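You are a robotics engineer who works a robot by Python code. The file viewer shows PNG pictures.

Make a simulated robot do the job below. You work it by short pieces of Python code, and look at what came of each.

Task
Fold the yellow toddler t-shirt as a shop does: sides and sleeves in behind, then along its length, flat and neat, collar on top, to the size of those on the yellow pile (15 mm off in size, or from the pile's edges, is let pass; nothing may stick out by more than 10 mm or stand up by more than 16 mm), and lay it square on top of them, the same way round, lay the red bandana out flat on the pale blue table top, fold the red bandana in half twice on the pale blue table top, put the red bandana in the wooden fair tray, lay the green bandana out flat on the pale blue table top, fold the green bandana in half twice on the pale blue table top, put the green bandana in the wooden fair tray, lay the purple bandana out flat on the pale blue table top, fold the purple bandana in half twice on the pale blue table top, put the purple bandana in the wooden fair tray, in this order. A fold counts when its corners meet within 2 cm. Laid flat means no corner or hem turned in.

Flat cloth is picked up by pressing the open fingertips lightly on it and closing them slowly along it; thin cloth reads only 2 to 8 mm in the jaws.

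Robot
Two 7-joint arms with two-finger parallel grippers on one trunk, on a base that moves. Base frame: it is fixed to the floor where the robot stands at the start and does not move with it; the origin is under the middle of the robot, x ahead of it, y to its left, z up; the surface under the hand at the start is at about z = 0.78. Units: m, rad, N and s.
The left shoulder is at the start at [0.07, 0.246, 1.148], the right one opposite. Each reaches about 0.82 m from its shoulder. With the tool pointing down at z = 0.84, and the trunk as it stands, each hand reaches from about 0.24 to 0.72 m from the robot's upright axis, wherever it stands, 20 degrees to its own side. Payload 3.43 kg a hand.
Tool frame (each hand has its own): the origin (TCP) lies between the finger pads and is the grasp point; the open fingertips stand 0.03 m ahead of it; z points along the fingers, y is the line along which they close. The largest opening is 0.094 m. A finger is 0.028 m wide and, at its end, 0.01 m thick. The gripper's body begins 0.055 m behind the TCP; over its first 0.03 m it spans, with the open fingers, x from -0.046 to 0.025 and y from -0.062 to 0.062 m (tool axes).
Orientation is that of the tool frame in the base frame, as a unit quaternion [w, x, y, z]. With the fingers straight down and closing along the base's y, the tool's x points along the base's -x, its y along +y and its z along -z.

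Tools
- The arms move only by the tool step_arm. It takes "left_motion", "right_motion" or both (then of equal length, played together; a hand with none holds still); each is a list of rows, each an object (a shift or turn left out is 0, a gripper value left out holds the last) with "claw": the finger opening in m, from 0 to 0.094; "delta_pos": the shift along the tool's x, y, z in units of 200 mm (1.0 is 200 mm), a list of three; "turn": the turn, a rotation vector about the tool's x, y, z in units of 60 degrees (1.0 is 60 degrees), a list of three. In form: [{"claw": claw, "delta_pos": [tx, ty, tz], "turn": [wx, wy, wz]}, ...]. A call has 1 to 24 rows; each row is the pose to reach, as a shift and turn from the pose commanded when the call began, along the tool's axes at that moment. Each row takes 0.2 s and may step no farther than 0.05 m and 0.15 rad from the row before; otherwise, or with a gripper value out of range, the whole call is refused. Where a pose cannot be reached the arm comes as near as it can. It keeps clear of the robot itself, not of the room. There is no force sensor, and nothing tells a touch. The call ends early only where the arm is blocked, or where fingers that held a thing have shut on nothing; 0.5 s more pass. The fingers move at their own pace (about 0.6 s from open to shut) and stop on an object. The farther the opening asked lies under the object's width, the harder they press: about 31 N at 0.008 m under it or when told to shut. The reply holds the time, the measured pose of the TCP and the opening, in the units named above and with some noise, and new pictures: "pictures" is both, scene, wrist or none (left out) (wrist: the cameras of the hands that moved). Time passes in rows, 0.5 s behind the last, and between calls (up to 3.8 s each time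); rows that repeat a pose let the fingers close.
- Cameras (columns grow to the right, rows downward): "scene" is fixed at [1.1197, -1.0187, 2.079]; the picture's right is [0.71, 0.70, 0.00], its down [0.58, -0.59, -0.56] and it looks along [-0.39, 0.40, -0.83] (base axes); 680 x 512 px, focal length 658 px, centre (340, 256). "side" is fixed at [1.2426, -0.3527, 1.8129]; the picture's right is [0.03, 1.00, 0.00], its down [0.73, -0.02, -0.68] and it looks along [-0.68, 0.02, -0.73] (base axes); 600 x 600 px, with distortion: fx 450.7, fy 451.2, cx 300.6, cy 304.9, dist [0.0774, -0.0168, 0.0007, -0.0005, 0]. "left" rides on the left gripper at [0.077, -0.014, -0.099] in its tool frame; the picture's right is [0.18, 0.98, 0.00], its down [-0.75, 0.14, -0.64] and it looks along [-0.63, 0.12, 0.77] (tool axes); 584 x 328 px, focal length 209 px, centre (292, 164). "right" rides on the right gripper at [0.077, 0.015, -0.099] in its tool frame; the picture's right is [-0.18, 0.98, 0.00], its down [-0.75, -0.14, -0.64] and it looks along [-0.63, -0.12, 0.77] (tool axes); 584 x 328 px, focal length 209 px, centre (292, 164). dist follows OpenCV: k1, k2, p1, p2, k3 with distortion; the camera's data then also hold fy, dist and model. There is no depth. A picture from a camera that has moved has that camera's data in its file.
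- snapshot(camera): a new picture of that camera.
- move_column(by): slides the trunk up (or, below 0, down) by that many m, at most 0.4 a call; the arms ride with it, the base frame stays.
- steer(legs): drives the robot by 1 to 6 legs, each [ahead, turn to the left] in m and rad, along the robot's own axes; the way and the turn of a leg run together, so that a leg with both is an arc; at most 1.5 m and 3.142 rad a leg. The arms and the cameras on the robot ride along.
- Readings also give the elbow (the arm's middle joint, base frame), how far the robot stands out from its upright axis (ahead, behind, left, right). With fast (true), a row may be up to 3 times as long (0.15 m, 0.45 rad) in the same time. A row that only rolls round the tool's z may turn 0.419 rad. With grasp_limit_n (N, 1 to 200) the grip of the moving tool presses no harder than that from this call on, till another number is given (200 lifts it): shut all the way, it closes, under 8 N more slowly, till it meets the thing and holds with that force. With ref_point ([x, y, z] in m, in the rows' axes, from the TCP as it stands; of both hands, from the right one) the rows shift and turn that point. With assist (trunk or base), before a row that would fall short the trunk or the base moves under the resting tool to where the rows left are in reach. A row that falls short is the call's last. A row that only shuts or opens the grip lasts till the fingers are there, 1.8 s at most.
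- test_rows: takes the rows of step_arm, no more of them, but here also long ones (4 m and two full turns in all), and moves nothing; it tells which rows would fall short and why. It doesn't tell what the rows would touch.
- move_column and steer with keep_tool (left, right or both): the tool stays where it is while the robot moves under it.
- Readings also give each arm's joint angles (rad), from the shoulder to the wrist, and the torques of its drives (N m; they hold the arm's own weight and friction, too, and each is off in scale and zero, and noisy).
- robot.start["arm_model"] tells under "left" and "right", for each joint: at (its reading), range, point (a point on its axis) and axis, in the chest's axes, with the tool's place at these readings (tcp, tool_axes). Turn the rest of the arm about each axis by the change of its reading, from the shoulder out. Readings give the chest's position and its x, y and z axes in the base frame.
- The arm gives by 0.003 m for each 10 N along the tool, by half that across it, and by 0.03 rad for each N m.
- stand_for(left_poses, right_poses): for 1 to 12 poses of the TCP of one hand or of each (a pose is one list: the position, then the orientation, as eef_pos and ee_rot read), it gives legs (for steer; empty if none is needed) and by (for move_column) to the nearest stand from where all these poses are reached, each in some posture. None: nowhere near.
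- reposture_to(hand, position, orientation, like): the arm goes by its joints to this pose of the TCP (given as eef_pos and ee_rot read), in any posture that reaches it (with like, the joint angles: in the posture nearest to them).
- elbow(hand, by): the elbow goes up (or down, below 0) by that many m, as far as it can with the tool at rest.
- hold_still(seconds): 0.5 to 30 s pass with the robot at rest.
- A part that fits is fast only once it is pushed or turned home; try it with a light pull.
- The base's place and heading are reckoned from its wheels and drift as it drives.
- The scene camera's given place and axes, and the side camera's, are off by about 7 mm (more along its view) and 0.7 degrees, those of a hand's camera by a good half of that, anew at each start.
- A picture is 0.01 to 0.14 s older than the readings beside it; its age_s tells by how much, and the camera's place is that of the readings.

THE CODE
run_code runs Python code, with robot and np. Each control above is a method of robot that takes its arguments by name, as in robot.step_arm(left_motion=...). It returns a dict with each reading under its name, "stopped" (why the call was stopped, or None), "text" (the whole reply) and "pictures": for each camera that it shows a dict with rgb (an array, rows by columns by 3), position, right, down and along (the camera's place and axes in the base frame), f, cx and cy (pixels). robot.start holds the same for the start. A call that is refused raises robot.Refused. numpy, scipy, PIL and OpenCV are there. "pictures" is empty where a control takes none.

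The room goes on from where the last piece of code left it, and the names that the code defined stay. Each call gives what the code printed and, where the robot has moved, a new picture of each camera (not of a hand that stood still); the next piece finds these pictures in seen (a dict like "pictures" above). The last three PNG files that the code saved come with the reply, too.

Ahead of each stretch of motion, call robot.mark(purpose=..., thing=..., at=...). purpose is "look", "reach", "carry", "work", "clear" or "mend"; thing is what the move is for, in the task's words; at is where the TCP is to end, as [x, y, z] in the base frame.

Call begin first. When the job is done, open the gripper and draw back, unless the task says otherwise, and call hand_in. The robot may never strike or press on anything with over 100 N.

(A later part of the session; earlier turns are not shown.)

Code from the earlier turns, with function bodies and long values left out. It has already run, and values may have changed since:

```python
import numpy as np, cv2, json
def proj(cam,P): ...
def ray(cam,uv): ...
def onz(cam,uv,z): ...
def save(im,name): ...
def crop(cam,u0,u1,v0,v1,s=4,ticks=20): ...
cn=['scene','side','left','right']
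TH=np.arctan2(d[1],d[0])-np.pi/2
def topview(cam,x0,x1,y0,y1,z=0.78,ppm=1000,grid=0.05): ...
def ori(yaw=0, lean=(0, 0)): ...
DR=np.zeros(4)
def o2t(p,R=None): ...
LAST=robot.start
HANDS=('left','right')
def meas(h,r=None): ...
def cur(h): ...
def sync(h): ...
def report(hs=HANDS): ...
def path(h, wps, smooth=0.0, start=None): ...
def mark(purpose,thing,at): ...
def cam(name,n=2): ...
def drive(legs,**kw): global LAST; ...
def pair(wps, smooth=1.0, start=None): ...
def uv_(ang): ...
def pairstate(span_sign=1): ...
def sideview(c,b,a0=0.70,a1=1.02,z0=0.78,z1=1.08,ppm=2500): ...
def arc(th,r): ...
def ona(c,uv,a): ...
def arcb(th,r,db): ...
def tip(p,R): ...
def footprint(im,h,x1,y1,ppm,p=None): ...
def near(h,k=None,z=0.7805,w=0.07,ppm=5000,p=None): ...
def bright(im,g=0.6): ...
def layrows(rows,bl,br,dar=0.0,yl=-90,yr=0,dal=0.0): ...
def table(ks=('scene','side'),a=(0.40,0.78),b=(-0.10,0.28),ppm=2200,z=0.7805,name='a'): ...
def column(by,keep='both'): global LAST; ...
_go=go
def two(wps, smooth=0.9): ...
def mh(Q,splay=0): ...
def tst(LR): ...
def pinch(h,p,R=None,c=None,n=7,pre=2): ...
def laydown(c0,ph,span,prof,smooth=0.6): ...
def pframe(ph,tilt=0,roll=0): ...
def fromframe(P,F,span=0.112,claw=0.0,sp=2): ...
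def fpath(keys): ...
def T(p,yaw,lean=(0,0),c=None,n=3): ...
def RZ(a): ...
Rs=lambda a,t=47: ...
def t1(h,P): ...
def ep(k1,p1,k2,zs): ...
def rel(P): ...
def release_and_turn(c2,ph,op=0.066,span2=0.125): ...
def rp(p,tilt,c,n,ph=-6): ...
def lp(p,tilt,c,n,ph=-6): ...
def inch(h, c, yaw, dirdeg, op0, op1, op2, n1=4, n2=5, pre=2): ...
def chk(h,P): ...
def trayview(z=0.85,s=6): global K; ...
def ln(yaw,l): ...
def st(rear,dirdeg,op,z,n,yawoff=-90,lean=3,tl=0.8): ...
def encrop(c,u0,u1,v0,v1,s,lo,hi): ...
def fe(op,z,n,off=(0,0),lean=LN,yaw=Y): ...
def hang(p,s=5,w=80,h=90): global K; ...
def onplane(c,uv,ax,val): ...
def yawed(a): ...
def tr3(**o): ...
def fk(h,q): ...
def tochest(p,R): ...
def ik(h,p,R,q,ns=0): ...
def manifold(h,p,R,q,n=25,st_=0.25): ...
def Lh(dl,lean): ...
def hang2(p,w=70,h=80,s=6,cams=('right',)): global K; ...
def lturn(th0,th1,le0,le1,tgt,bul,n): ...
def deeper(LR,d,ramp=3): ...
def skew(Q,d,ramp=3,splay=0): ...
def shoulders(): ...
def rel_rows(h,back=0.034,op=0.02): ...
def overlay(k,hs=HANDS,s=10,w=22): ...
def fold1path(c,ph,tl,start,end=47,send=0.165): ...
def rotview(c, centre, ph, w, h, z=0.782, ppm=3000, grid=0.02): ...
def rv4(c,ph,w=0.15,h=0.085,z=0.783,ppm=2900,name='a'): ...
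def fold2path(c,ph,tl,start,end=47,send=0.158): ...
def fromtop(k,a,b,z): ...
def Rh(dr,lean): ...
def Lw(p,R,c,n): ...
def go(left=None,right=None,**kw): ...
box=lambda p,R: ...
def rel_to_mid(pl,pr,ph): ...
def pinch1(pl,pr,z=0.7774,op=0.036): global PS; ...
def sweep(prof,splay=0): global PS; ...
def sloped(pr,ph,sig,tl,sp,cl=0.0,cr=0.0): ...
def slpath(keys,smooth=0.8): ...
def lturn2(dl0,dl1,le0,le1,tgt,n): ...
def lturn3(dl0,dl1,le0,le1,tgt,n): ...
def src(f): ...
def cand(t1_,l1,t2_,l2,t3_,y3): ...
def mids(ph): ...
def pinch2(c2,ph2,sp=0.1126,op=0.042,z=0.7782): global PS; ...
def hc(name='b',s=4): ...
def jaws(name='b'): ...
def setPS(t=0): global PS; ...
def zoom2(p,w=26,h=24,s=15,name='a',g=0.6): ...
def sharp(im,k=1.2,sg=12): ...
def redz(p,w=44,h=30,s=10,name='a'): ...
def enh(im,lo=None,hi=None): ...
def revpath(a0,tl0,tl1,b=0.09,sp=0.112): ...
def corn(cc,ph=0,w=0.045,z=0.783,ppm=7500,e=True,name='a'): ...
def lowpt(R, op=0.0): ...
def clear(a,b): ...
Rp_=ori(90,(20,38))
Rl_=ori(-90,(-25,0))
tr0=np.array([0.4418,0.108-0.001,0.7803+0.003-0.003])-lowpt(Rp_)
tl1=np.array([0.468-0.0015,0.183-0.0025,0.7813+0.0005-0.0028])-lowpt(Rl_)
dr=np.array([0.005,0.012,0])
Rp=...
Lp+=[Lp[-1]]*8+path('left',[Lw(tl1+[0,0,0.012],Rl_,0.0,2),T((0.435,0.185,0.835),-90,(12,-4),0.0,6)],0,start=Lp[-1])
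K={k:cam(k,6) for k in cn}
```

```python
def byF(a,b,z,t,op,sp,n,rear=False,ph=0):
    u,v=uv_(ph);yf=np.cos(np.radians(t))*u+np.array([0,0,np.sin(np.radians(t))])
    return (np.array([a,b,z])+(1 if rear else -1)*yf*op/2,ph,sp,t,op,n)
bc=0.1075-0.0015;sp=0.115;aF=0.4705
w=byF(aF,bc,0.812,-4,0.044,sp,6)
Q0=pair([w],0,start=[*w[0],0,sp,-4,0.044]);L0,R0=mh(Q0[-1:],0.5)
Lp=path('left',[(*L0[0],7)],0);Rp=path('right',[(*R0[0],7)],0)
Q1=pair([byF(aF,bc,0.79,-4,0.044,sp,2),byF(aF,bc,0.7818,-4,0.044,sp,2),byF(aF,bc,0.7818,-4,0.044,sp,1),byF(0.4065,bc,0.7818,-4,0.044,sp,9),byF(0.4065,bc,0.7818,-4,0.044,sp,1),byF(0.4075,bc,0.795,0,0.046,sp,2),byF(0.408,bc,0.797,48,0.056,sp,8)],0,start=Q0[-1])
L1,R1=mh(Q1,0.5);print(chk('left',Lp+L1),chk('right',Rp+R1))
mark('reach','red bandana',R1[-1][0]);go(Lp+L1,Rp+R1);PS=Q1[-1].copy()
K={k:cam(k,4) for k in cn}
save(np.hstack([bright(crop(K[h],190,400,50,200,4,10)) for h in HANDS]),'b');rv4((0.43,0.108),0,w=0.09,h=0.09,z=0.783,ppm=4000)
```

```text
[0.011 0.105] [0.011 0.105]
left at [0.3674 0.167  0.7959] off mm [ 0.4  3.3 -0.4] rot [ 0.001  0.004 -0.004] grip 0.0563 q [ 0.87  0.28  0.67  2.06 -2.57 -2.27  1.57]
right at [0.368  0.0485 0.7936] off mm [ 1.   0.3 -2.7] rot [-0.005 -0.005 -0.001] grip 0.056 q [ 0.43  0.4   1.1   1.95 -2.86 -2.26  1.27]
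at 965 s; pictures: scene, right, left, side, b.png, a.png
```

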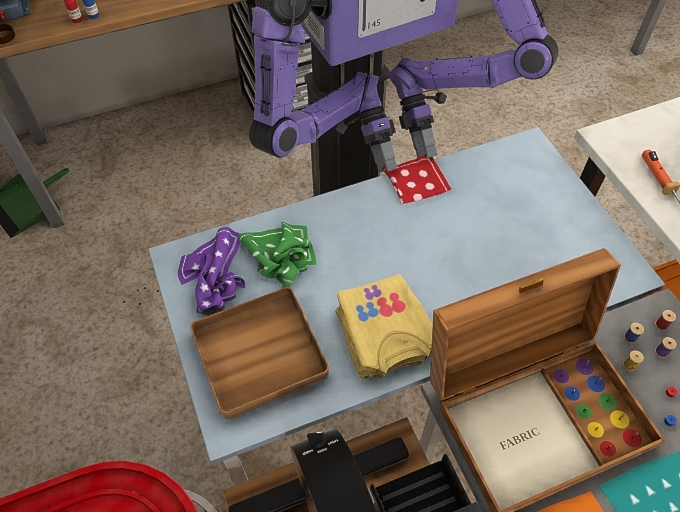

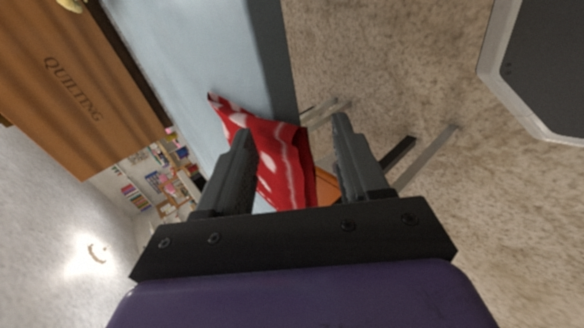

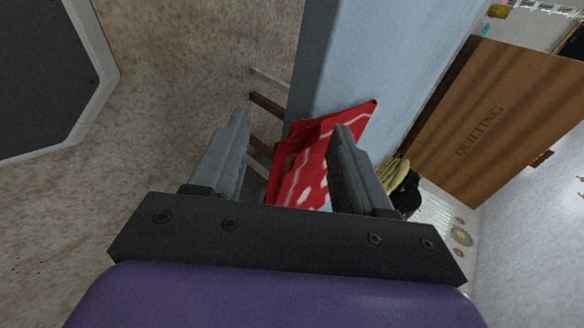

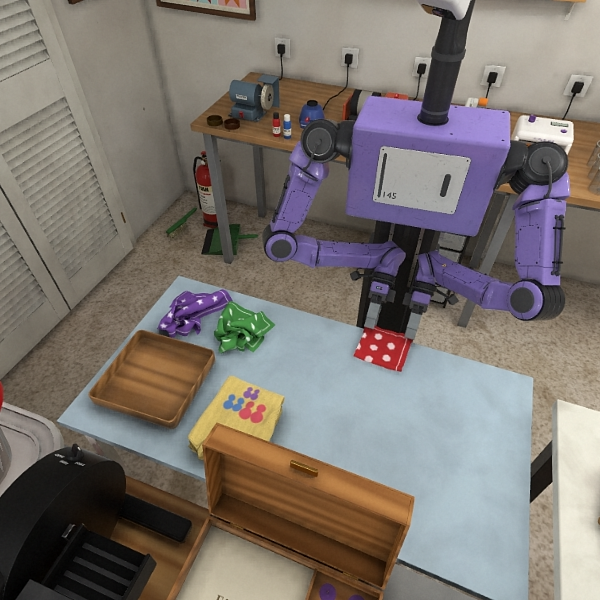

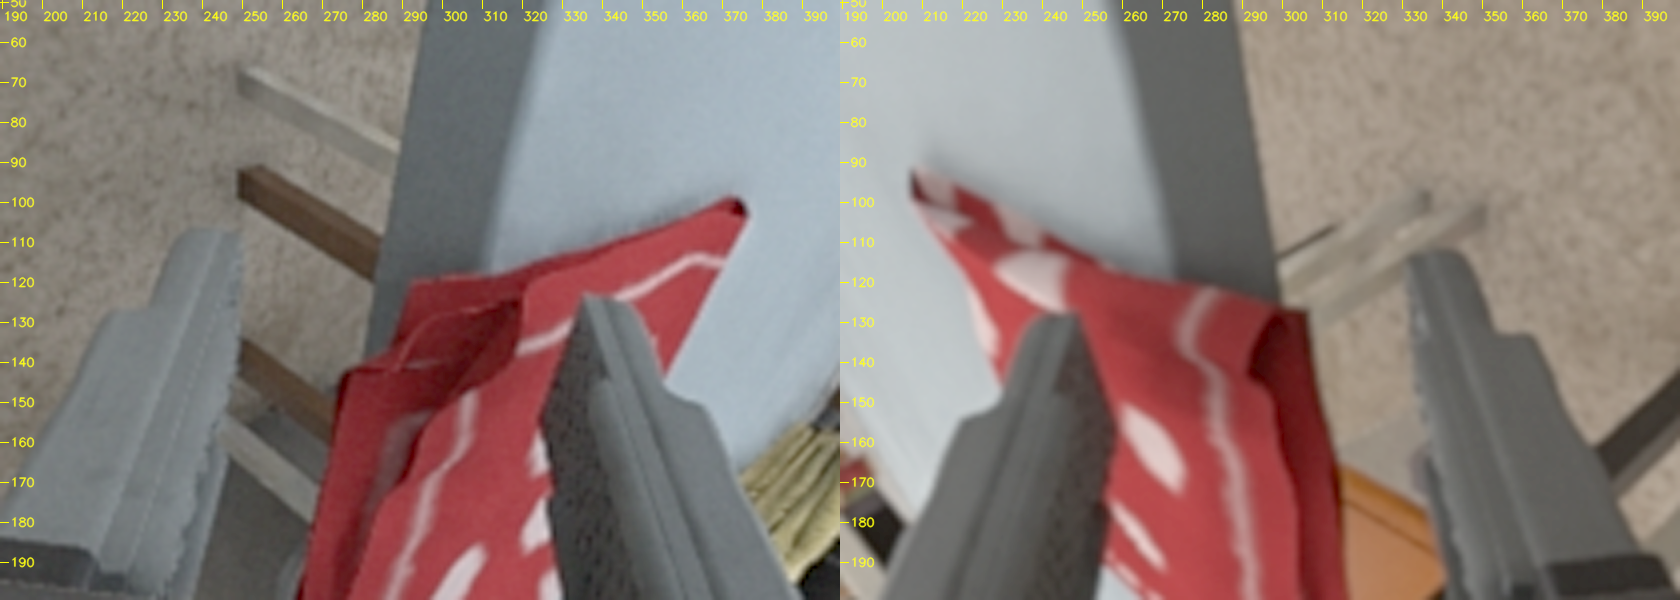

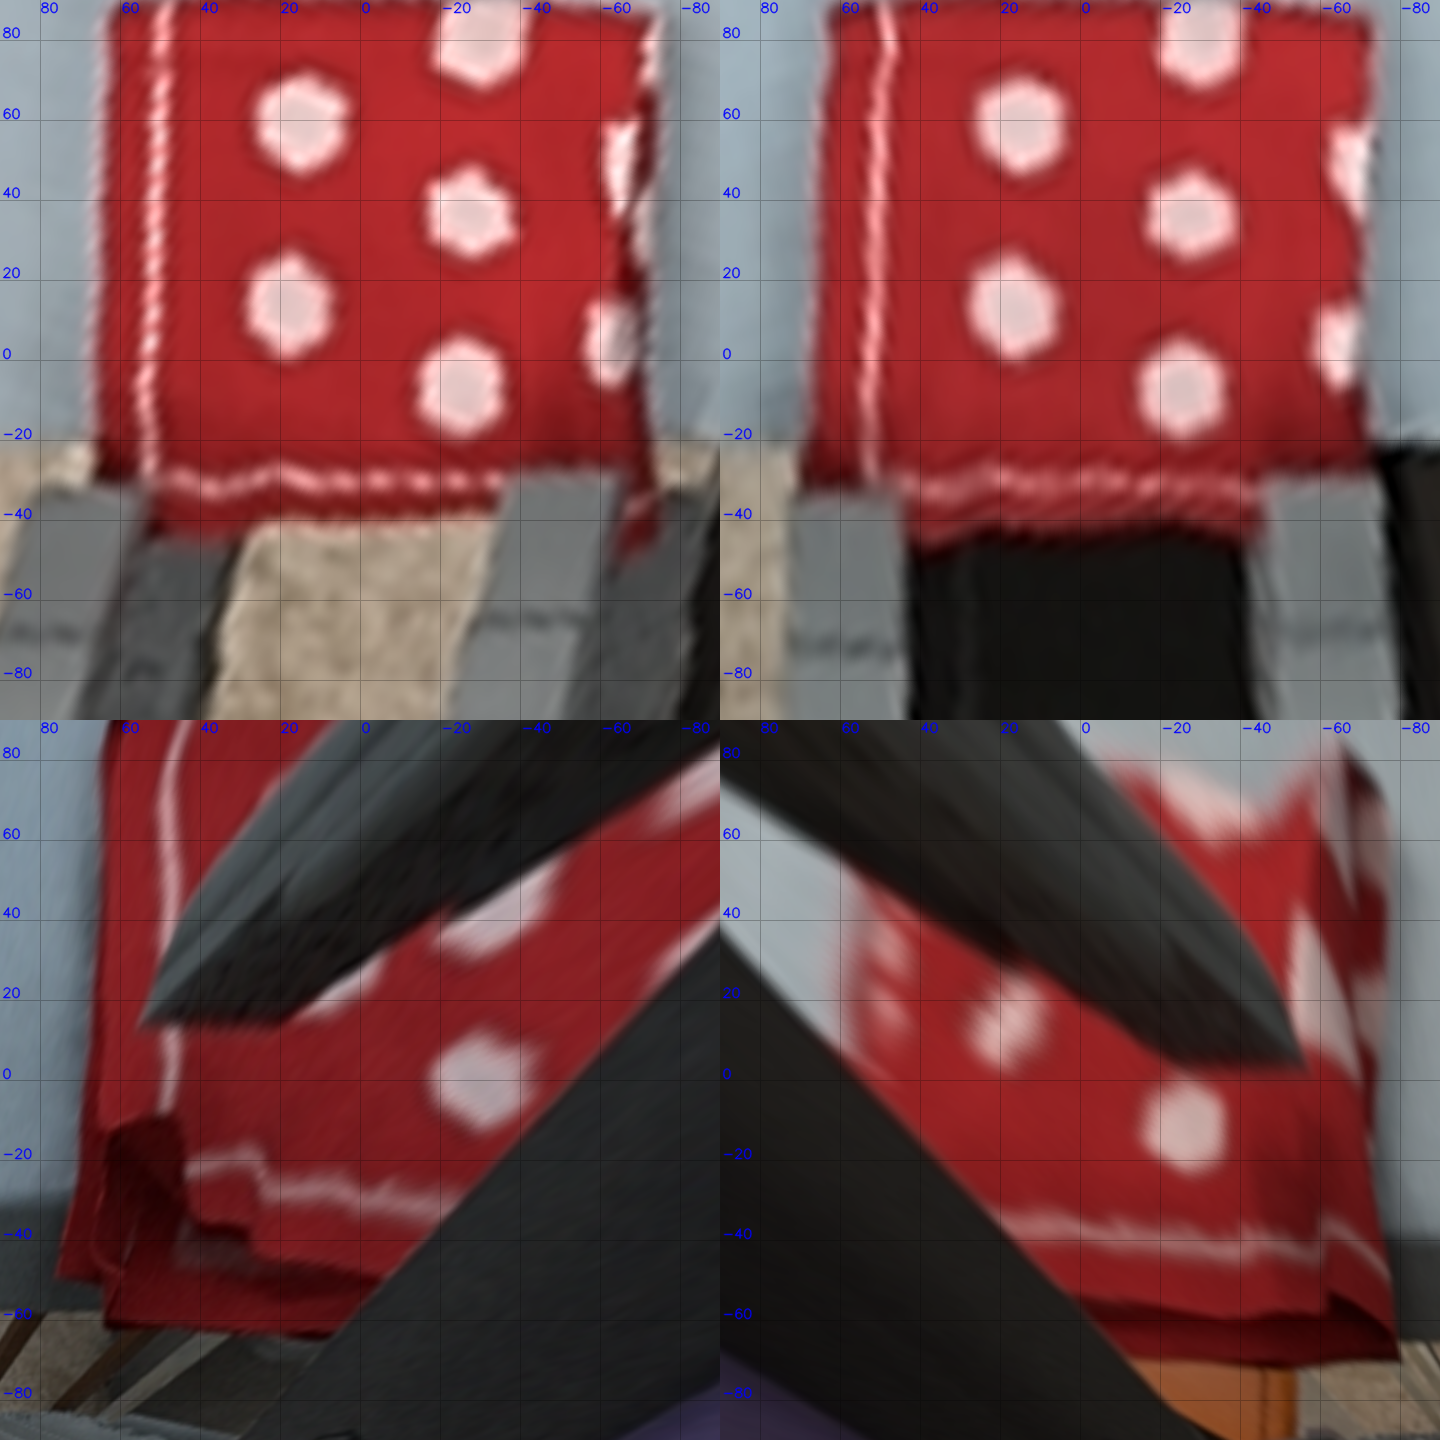

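```python
def onb(k,uv,b):
    r=ray(K[k],np.array(uv,float)+.5);P0=K[k]['position'];return np.round(P0+r*(b-P0[1])/r[1],4)
for nm,k,uv,b in(('L1','left',(292,120),0.178),('L1','left',(292,120),0.175),('L3','left',(275,143),0.168),('L3','left',(275,143),0.164),('L4','left',(320,122),0.172),('edge top','left',(311,112),0.182),('edge bot','left',(284,112),0.165),('E','right',(307,127),0.038),('E','right',(307,127),0.041),('Etop','right',(292,142),0.048)):print(nm,onb(k,uv,b))
for k,uv in(('left',(318,50)),('left',(312,105)),('right',(262,60)),('right',(271,112))):print(k,np.round(onz(K[k],np.array(uv)+.5,0.78),4))
save(np.hstack([enh(crop(K['left'],260,335,105,180,10,10)),enh(crop(K['right'],255,330,105,180,10,10))]),'b')
```

```text
L1 [0.3897 0.178  0.7761]
L1 [0.3943 0.175  0.7727]
L3 [0.3721 0.168  0.7795]
L3 [0.3765 0.164  0.7758]
L4 [0.4166 0.172  0.7826]
edge top [0.4047 0.182  0.7798]
edge bot [0.4137 0.165  0.7486]
E [0.3729 0.038  0.7711]
E [0.3769 0.041  0.7677]
Etop [0.381  0.048  0.7793]
left [0.3947 0.222  0.78  ]
left [0.4034 0.1877 0.78  ]
right [ 0.3923 -0.0034  0.78  ]
right [0.3968 0.0294 0.78  ]
at 965 s; pictures: b.png
```

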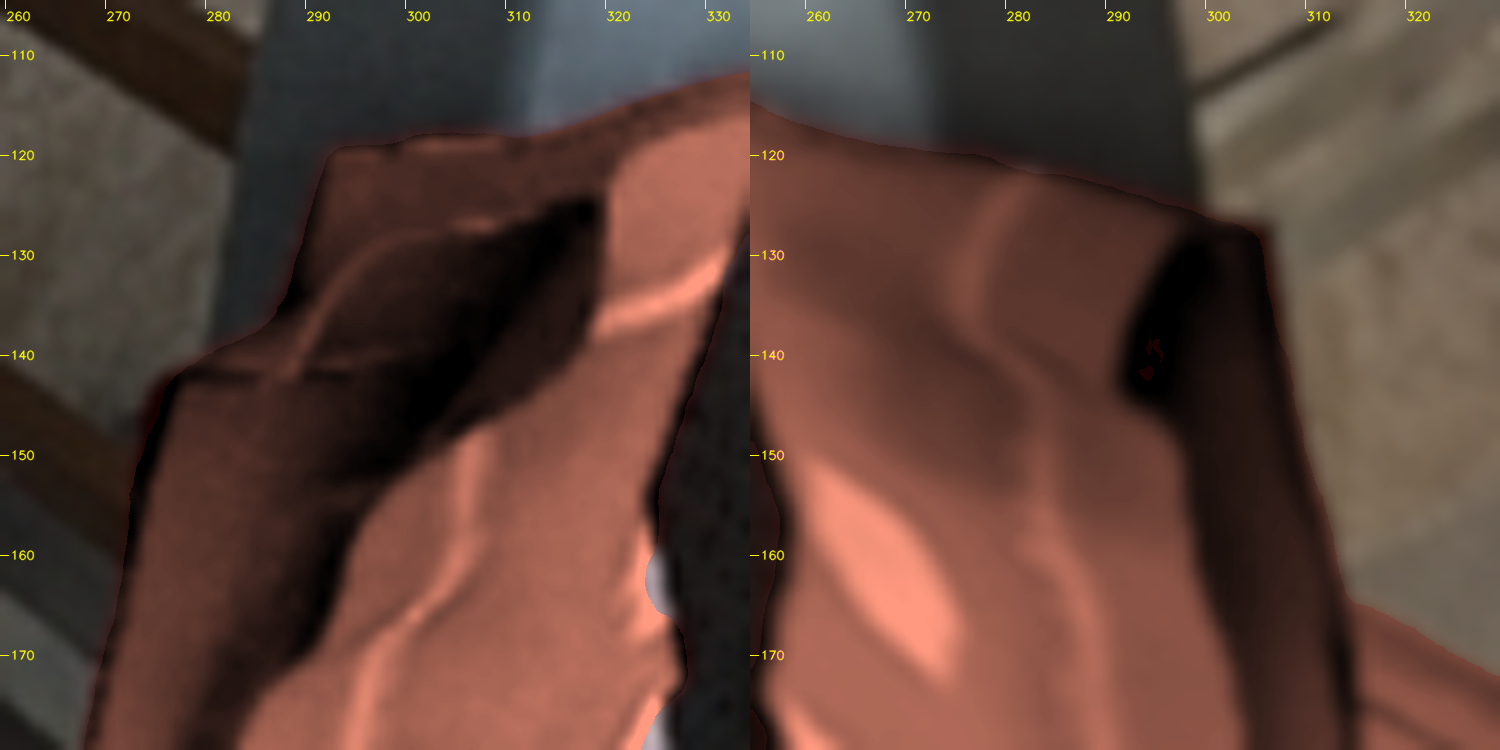

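```python
def ovl(k,u0,u1,v0,v1,s,lines):
    im=bright(crop(K[k],u0,u1,v0,v1,s,10))
    for P_,col in lines:
        q=(proj(K[k],np.array(P_))-[u0,v0])*s;cv2.polylines(im,[q.astype(np.int32)],False,col,1,cv2.LINE_AA)
    return im
def el(a,z,b0,b1): return [(a,b,z) for b in np.linspace(b0,b1,10)]
o=[]
for k,b0,b1,u0 in(('left',0.14,0.24,230),('right',-0.02,0.08,230)):
    p,R=meas(k);op=0.056
    fin=[[p+R@np.array([x,s*op/2,z]) for x,z in((0.014,0.0),(0.014,0.03),(-0.014,0.03))] for s in(-1,1)]
    o.append(ovl(k,u0,u0+125,30,170,7,[(el(0.405,0.78,b0,b1),(255,255,0)),(el(0.405,0.75,b0,b1),(0,255,0)),(el(0.400,0.78,b0,b1),(0,255,255))]+[(f,(255,0,255)) for f in fin]))
save(np.hstack(o),'b')
```

```text
at 965 s; pictures: b.png
```

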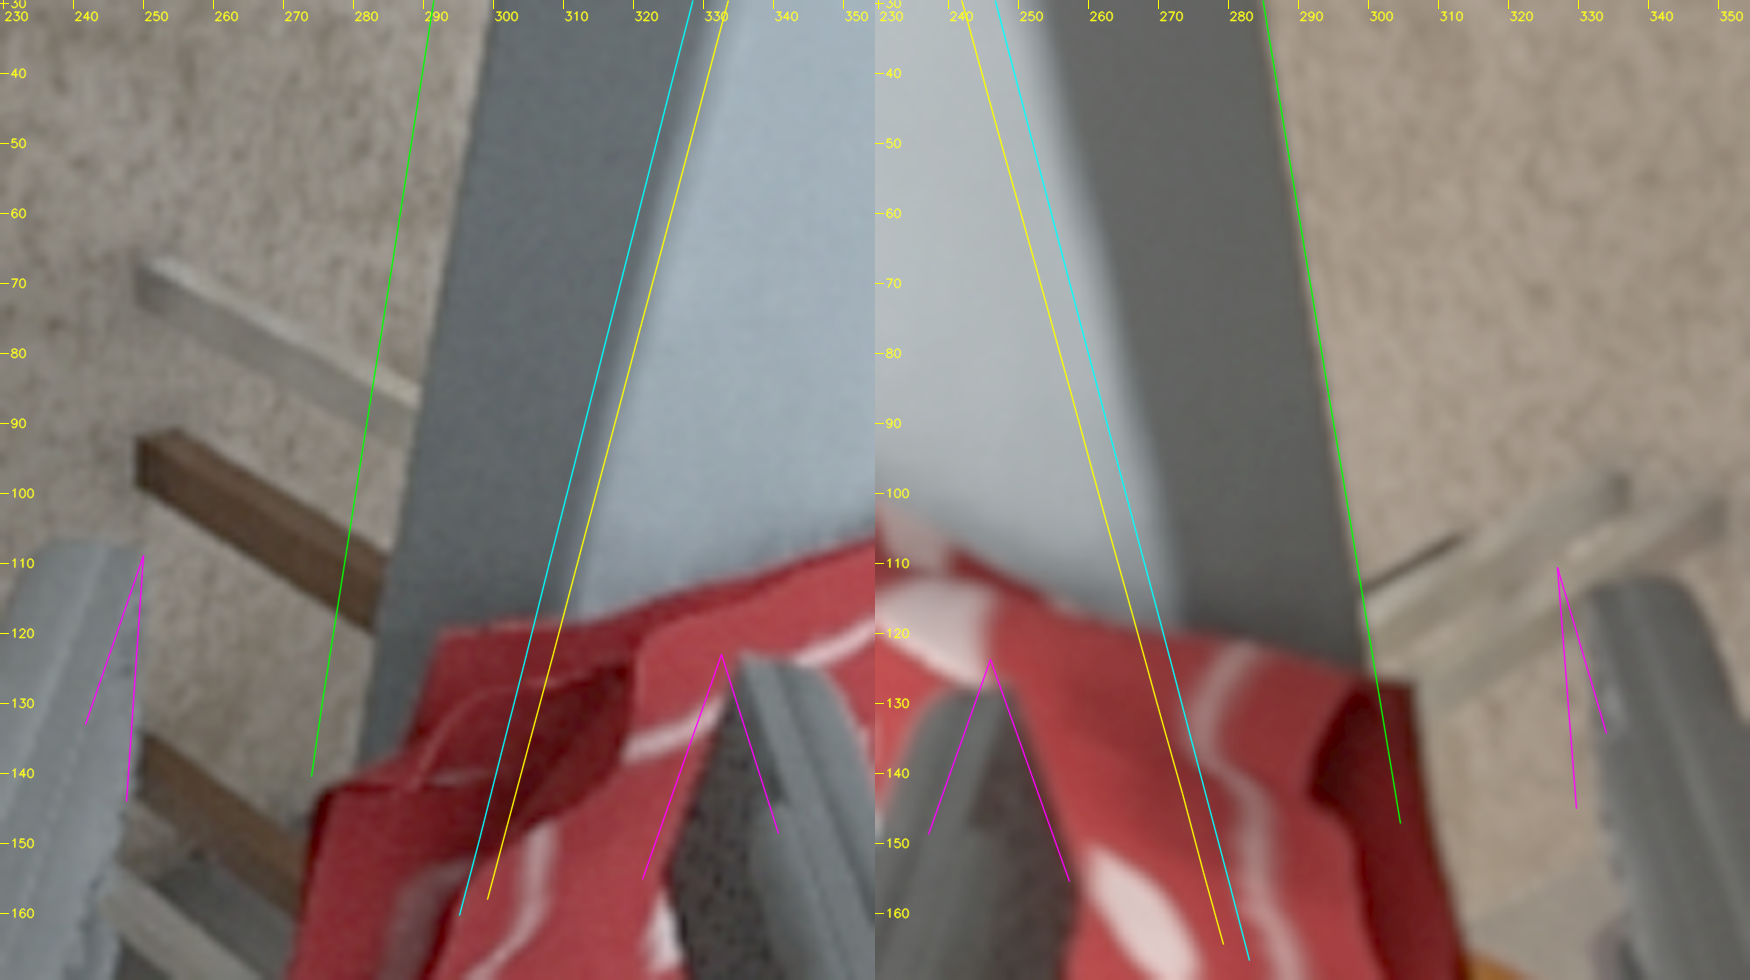

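```python
def edgeclamp(h,b,ea,ez,keys,t=48):
    R=cur(h)[1];yf=np.array([np.cos(np.radians(t)),0,np.sin(np.radians(t))])
    return path(h,[Lw(np.array([ea+x,b,ez+z])+yf*op/2,R,op,n) for x,z,op,n in keys],0)
Lp=edgeclamp('left',bc+sp/2,0.4046,0.7804,[(-0.008,-0.025,0.052,4),(-0.0075,-0.012,0.032,3),(-0.0035,0.0005,0.012,4),(-0.003,0.002,0.0,3),(-0.003,0.002,0.0,1)])
Rp=edgeclamp('right',bc-sp/2,0.402,0.7807,[(-0.006,-0.027,0.056,4),(-0.007,-0.013,0.04,3),(-0.0035,0.0,0.024,4),(-0.002,0.002,0.0,3),(-0.002,0.002,0.0,1)])
mark('reach','red bandana',Rp[-1][0]);go(Lp,Rp)
K={k:cam(k,4) for k in cn}
save(np.hstack([bright(crop(K[h],240,350,85,175,8,10)) for h in HANDS]),'b');rv4((0.43,0.108),0,w=0.09,h=0.09,z=0.783,ppm=4000)
```

```text
left at [0.3805 0.1665 0.8026] off mm [1.2 2.7 0.1] rot [-0.    -0.001 -0.003] grip 0.0052 q [ 0.92  0.28  0.68  2.09 -2.56 -2.25  1.56]
right at [0.3792 0.0493 0.8025] off mm [ 1.5  1.1 -0.3] rot [-0.003 -0.02   0.002] grip 0.0032 q [ 0.64  0.3   0.93  1.97 -2.56 -2.41  1.52]
at 968 s; pictures: scene, right, left, side, b.png, a.png
```

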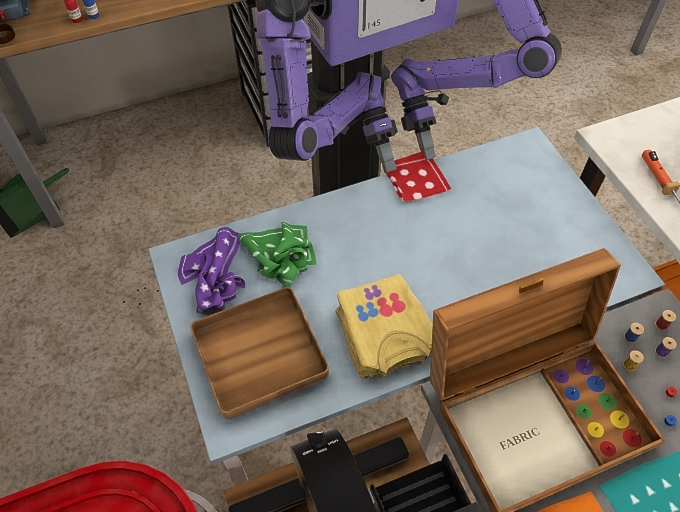

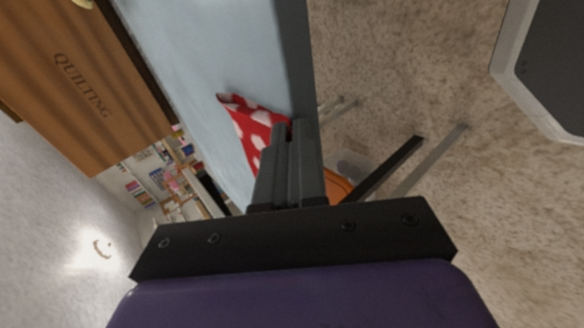

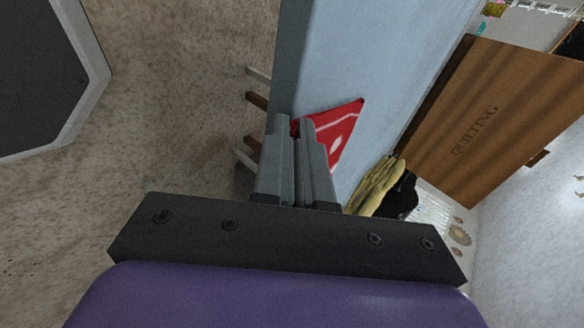

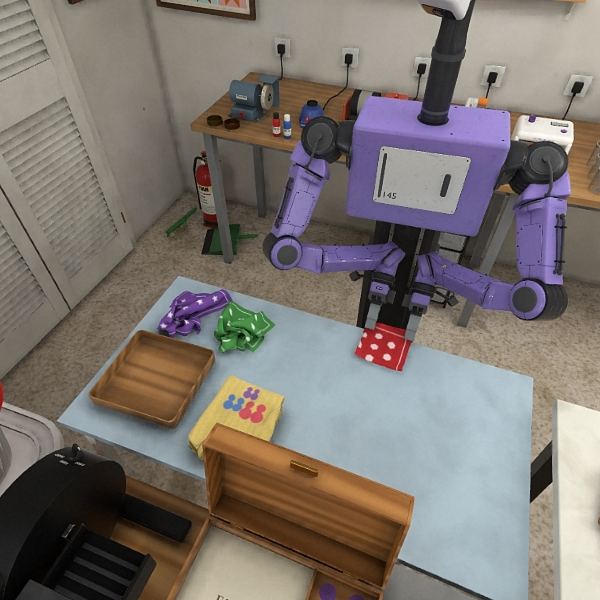

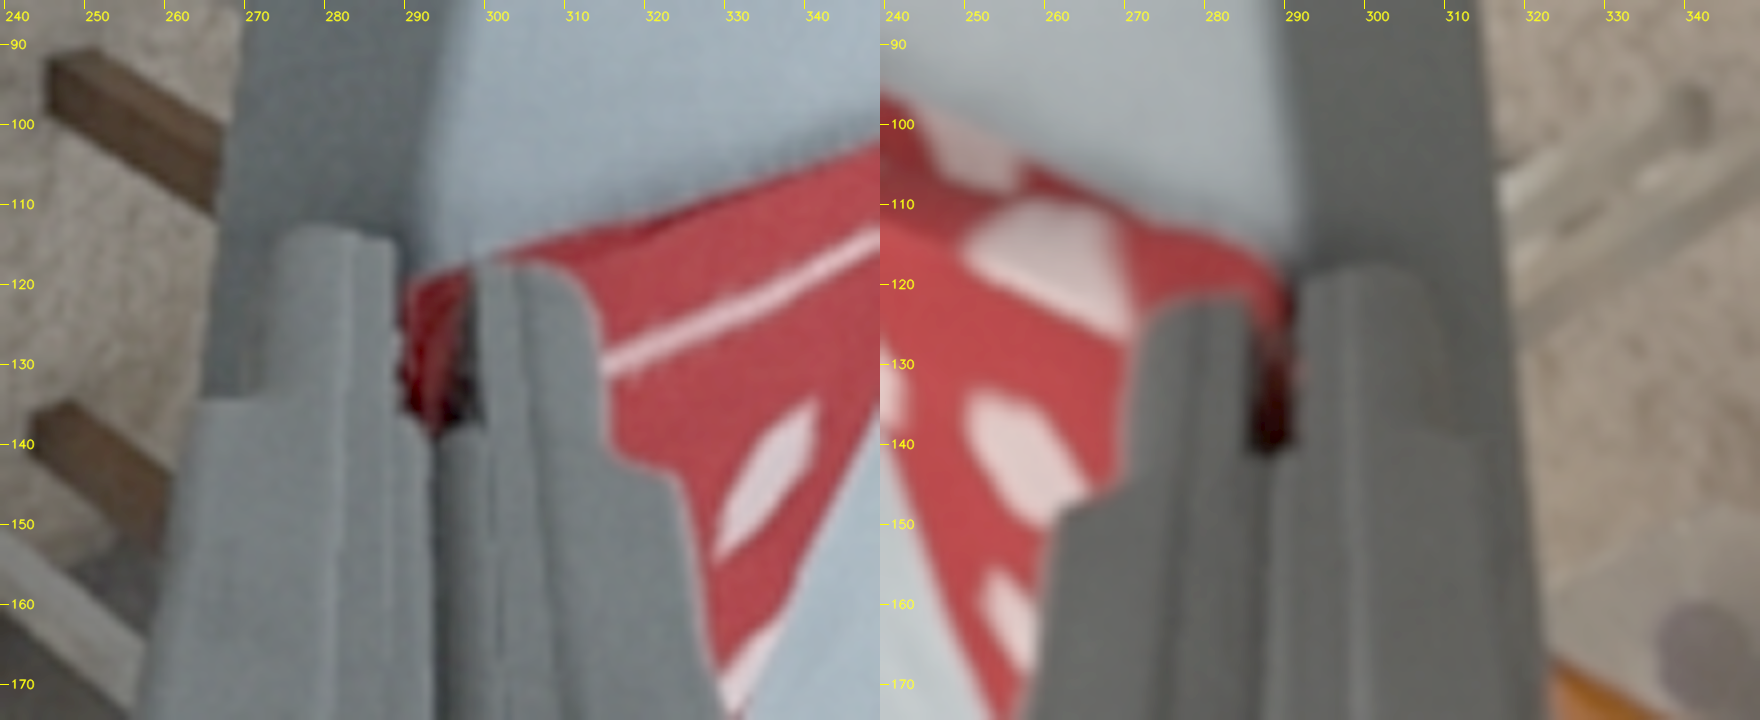

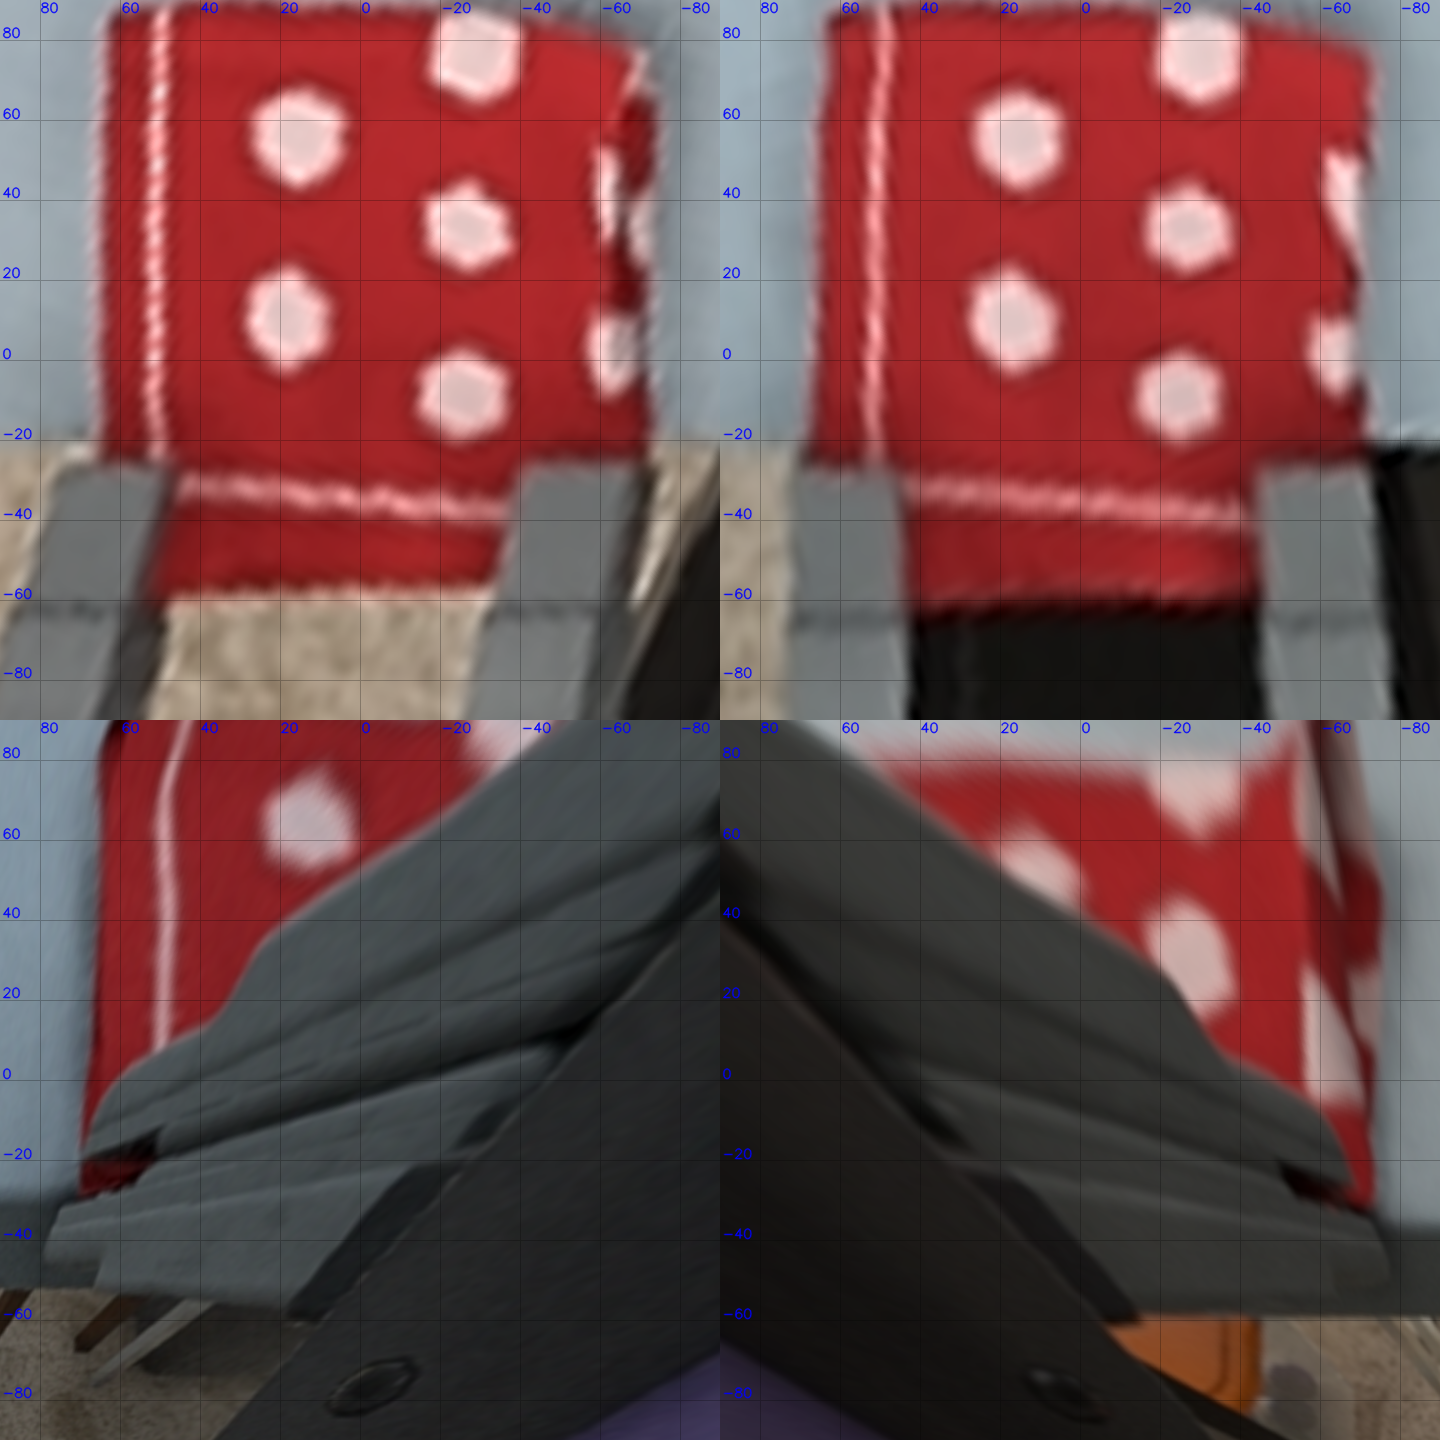

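```python
setPS(48);PS[2]=0.7826;PS[3]=0
Q=pair([((0.415,bc,0.81),0,sp,44,0,3),((0.45,bc,0.865),0,sp,38,0,4)],0.5)
LR=mh(Q,0.5);mark('carry','red bandana',LR[1][-1][0]);go(*LR);PS=Q[-1].copy()
K={k:cam(k,4) for k in cn}
save(np.hstack([bright(crop(K['left'],200,350,40,175,6,10)),bright(crop(K['right'],240,390,40,175,6,10))]),'b')
```

```text
[ 0.4008  0.106   0.7826 -0.7971  0.115  48.      0.    ]
left at [0.4321 0.1664 0.8882] off mm [ 0.6  2.7 -0.4] rot [ 0.005 -0.003 -0.008] grip 0.0049 q [ 1.25  0.4   0.84  2.39 -2.29 -2.05  1.32]
right at [0.4314 0.0496 0.8859] off mm [-0.1  1.4 -2.7] rot [-0.008 -0.007 -0.   ] grip 0.0029 q [ 0.85  0.44  1.14  2.3  -2.26 -2.36  1.33]
at 970 s; pictures: scene, right, left, side, b.png
```

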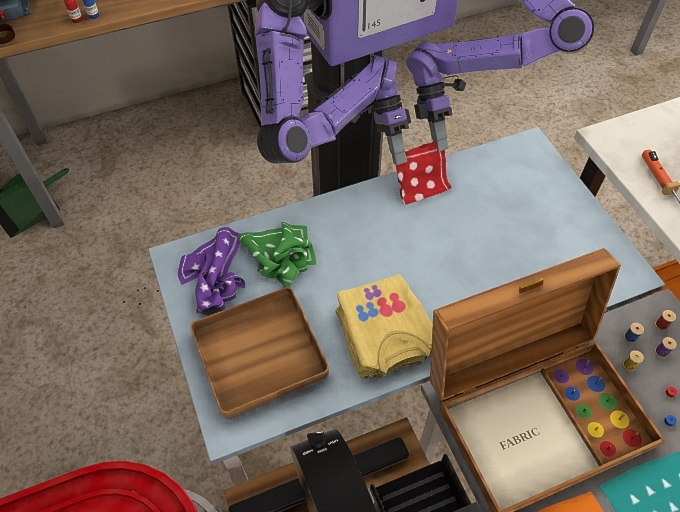

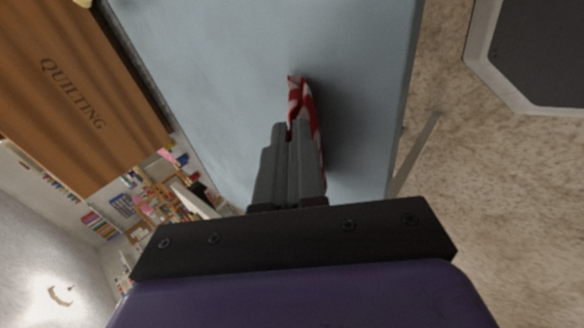

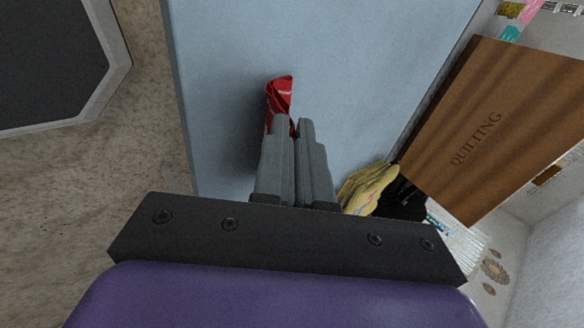

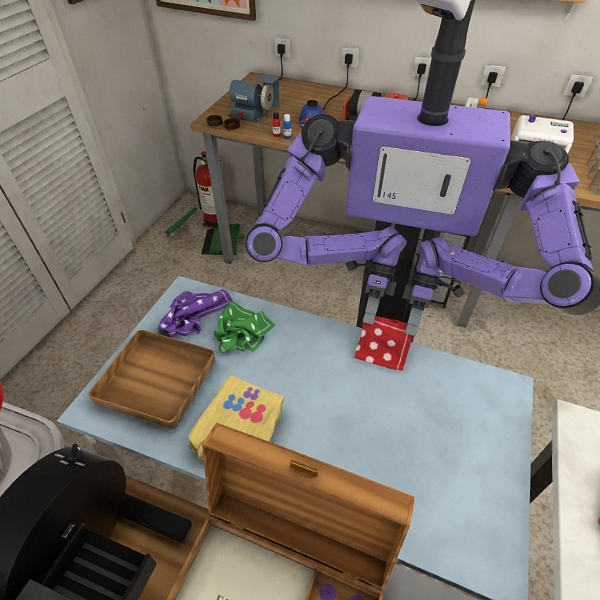

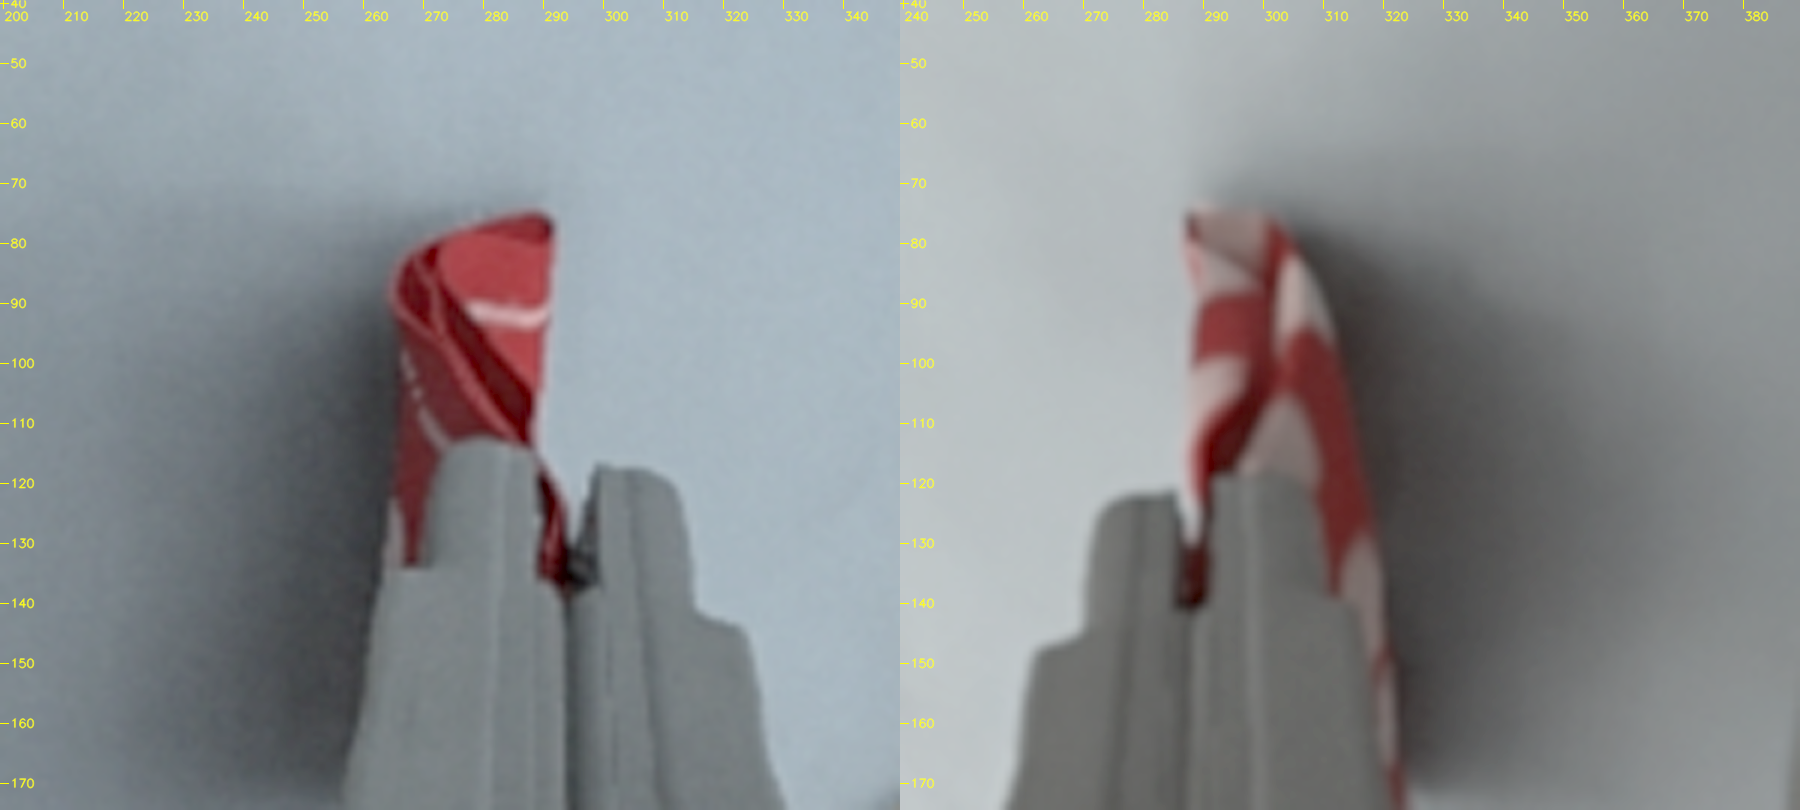

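```python
for f in [drive,column,pair,mh,setPS,path,go,_go,chk,tst,t1,mark,T,ori,cur,meas,sync,report]:
    try:
        src(f)
    except Exception as e:
        print('ERR',f,e)
print(PS,DR,TH)
```

```text
[ 0.45   0.106  0.865  0.     0.115 38.     0.   ] [ 0.0007222   0.00245824 -0.00284193  0.        ] -0.40308511828782523
at 970 s; pictures: none, as the robot has not moved
```

```python
import inspect
for f in [drive,column,pair,mh,setPS,path,go,_go,chk,tst,t1,mark,T,ori,cur,meas,sync,report]:
    try:
        r=src(f)
        print(r)
    except Exception as e:
        print('ERR',f,e)
```

```text
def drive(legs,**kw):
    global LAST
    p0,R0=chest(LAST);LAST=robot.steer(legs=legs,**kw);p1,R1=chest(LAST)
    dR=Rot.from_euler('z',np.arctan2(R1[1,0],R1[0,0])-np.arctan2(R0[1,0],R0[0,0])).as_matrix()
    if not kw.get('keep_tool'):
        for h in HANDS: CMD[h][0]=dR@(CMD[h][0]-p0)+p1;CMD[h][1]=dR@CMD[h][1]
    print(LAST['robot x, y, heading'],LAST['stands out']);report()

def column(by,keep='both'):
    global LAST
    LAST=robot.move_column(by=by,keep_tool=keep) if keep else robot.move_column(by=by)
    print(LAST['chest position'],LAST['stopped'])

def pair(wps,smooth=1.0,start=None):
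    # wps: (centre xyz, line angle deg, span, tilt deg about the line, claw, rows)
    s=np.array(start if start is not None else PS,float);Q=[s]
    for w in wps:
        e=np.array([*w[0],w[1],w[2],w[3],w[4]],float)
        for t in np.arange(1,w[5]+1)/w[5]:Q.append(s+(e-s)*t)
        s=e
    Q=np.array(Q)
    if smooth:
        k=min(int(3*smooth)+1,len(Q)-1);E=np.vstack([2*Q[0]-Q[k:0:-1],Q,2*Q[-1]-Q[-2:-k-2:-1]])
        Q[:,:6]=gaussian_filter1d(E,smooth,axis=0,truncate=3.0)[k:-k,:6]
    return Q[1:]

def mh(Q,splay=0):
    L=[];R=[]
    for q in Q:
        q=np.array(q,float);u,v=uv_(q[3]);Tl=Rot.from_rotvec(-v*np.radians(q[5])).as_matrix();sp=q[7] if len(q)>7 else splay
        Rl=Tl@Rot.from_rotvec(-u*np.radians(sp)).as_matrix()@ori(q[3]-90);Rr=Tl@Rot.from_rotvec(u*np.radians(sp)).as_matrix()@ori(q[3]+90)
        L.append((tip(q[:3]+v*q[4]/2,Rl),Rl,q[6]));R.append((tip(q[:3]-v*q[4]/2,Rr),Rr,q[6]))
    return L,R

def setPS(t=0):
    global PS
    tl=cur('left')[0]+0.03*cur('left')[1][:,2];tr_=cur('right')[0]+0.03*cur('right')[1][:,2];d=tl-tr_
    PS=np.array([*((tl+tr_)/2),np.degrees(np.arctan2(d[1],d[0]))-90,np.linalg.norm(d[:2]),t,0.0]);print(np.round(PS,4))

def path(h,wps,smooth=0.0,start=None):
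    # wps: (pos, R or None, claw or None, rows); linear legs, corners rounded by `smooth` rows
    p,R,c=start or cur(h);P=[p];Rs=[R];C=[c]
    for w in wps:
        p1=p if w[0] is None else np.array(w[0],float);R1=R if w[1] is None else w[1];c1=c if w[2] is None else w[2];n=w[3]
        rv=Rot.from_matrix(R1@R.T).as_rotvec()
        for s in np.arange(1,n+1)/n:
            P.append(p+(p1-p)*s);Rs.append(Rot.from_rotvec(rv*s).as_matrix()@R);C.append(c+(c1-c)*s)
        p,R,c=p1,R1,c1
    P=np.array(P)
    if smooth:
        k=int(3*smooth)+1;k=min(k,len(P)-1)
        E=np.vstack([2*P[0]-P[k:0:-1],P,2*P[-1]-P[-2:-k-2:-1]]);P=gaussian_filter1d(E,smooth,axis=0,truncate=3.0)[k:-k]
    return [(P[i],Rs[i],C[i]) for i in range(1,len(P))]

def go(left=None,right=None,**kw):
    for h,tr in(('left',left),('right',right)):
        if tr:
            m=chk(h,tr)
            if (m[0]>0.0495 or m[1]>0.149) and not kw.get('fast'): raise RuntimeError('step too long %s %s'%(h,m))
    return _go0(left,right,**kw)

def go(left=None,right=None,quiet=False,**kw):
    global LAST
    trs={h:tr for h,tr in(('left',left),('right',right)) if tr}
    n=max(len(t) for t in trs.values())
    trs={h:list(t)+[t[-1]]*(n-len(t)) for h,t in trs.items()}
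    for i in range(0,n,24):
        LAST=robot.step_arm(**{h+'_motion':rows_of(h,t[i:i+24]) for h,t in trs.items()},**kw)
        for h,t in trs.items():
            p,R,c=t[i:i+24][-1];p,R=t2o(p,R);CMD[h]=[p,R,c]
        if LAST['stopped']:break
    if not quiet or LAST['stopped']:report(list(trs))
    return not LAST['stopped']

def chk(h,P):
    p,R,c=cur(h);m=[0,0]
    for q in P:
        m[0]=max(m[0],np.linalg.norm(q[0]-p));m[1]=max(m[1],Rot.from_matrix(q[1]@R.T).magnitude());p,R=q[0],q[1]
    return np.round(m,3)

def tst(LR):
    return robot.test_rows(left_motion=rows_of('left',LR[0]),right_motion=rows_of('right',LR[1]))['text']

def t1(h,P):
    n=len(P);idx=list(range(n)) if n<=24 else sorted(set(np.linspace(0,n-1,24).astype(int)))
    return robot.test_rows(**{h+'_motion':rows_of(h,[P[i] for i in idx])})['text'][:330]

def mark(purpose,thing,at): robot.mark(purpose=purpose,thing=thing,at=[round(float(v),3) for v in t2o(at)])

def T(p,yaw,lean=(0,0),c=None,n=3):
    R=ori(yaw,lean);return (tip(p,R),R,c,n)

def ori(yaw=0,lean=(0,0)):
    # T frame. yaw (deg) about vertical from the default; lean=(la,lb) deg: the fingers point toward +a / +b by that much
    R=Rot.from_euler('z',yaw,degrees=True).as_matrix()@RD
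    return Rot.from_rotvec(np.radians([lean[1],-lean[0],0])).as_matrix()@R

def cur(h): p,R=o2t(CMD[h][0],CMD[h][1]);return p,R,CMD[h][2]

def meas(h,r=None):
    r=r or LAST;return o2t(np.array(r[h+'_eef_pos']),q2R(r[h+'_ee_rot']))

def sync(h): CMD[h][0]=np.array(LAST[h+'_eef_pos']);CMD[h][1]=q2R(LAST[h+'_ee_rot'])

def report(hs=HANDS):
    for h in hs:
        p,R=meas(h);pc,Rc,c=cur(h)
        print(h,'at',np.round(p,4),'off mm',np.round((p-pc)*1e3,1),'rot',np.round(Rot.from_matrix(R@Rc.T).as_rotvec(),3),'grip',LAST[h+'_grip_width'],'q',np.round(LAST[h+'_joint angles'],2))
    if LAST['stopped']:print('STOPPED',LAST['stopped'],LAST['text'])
at 970 s; pictures: none, as the robot has not moved
```

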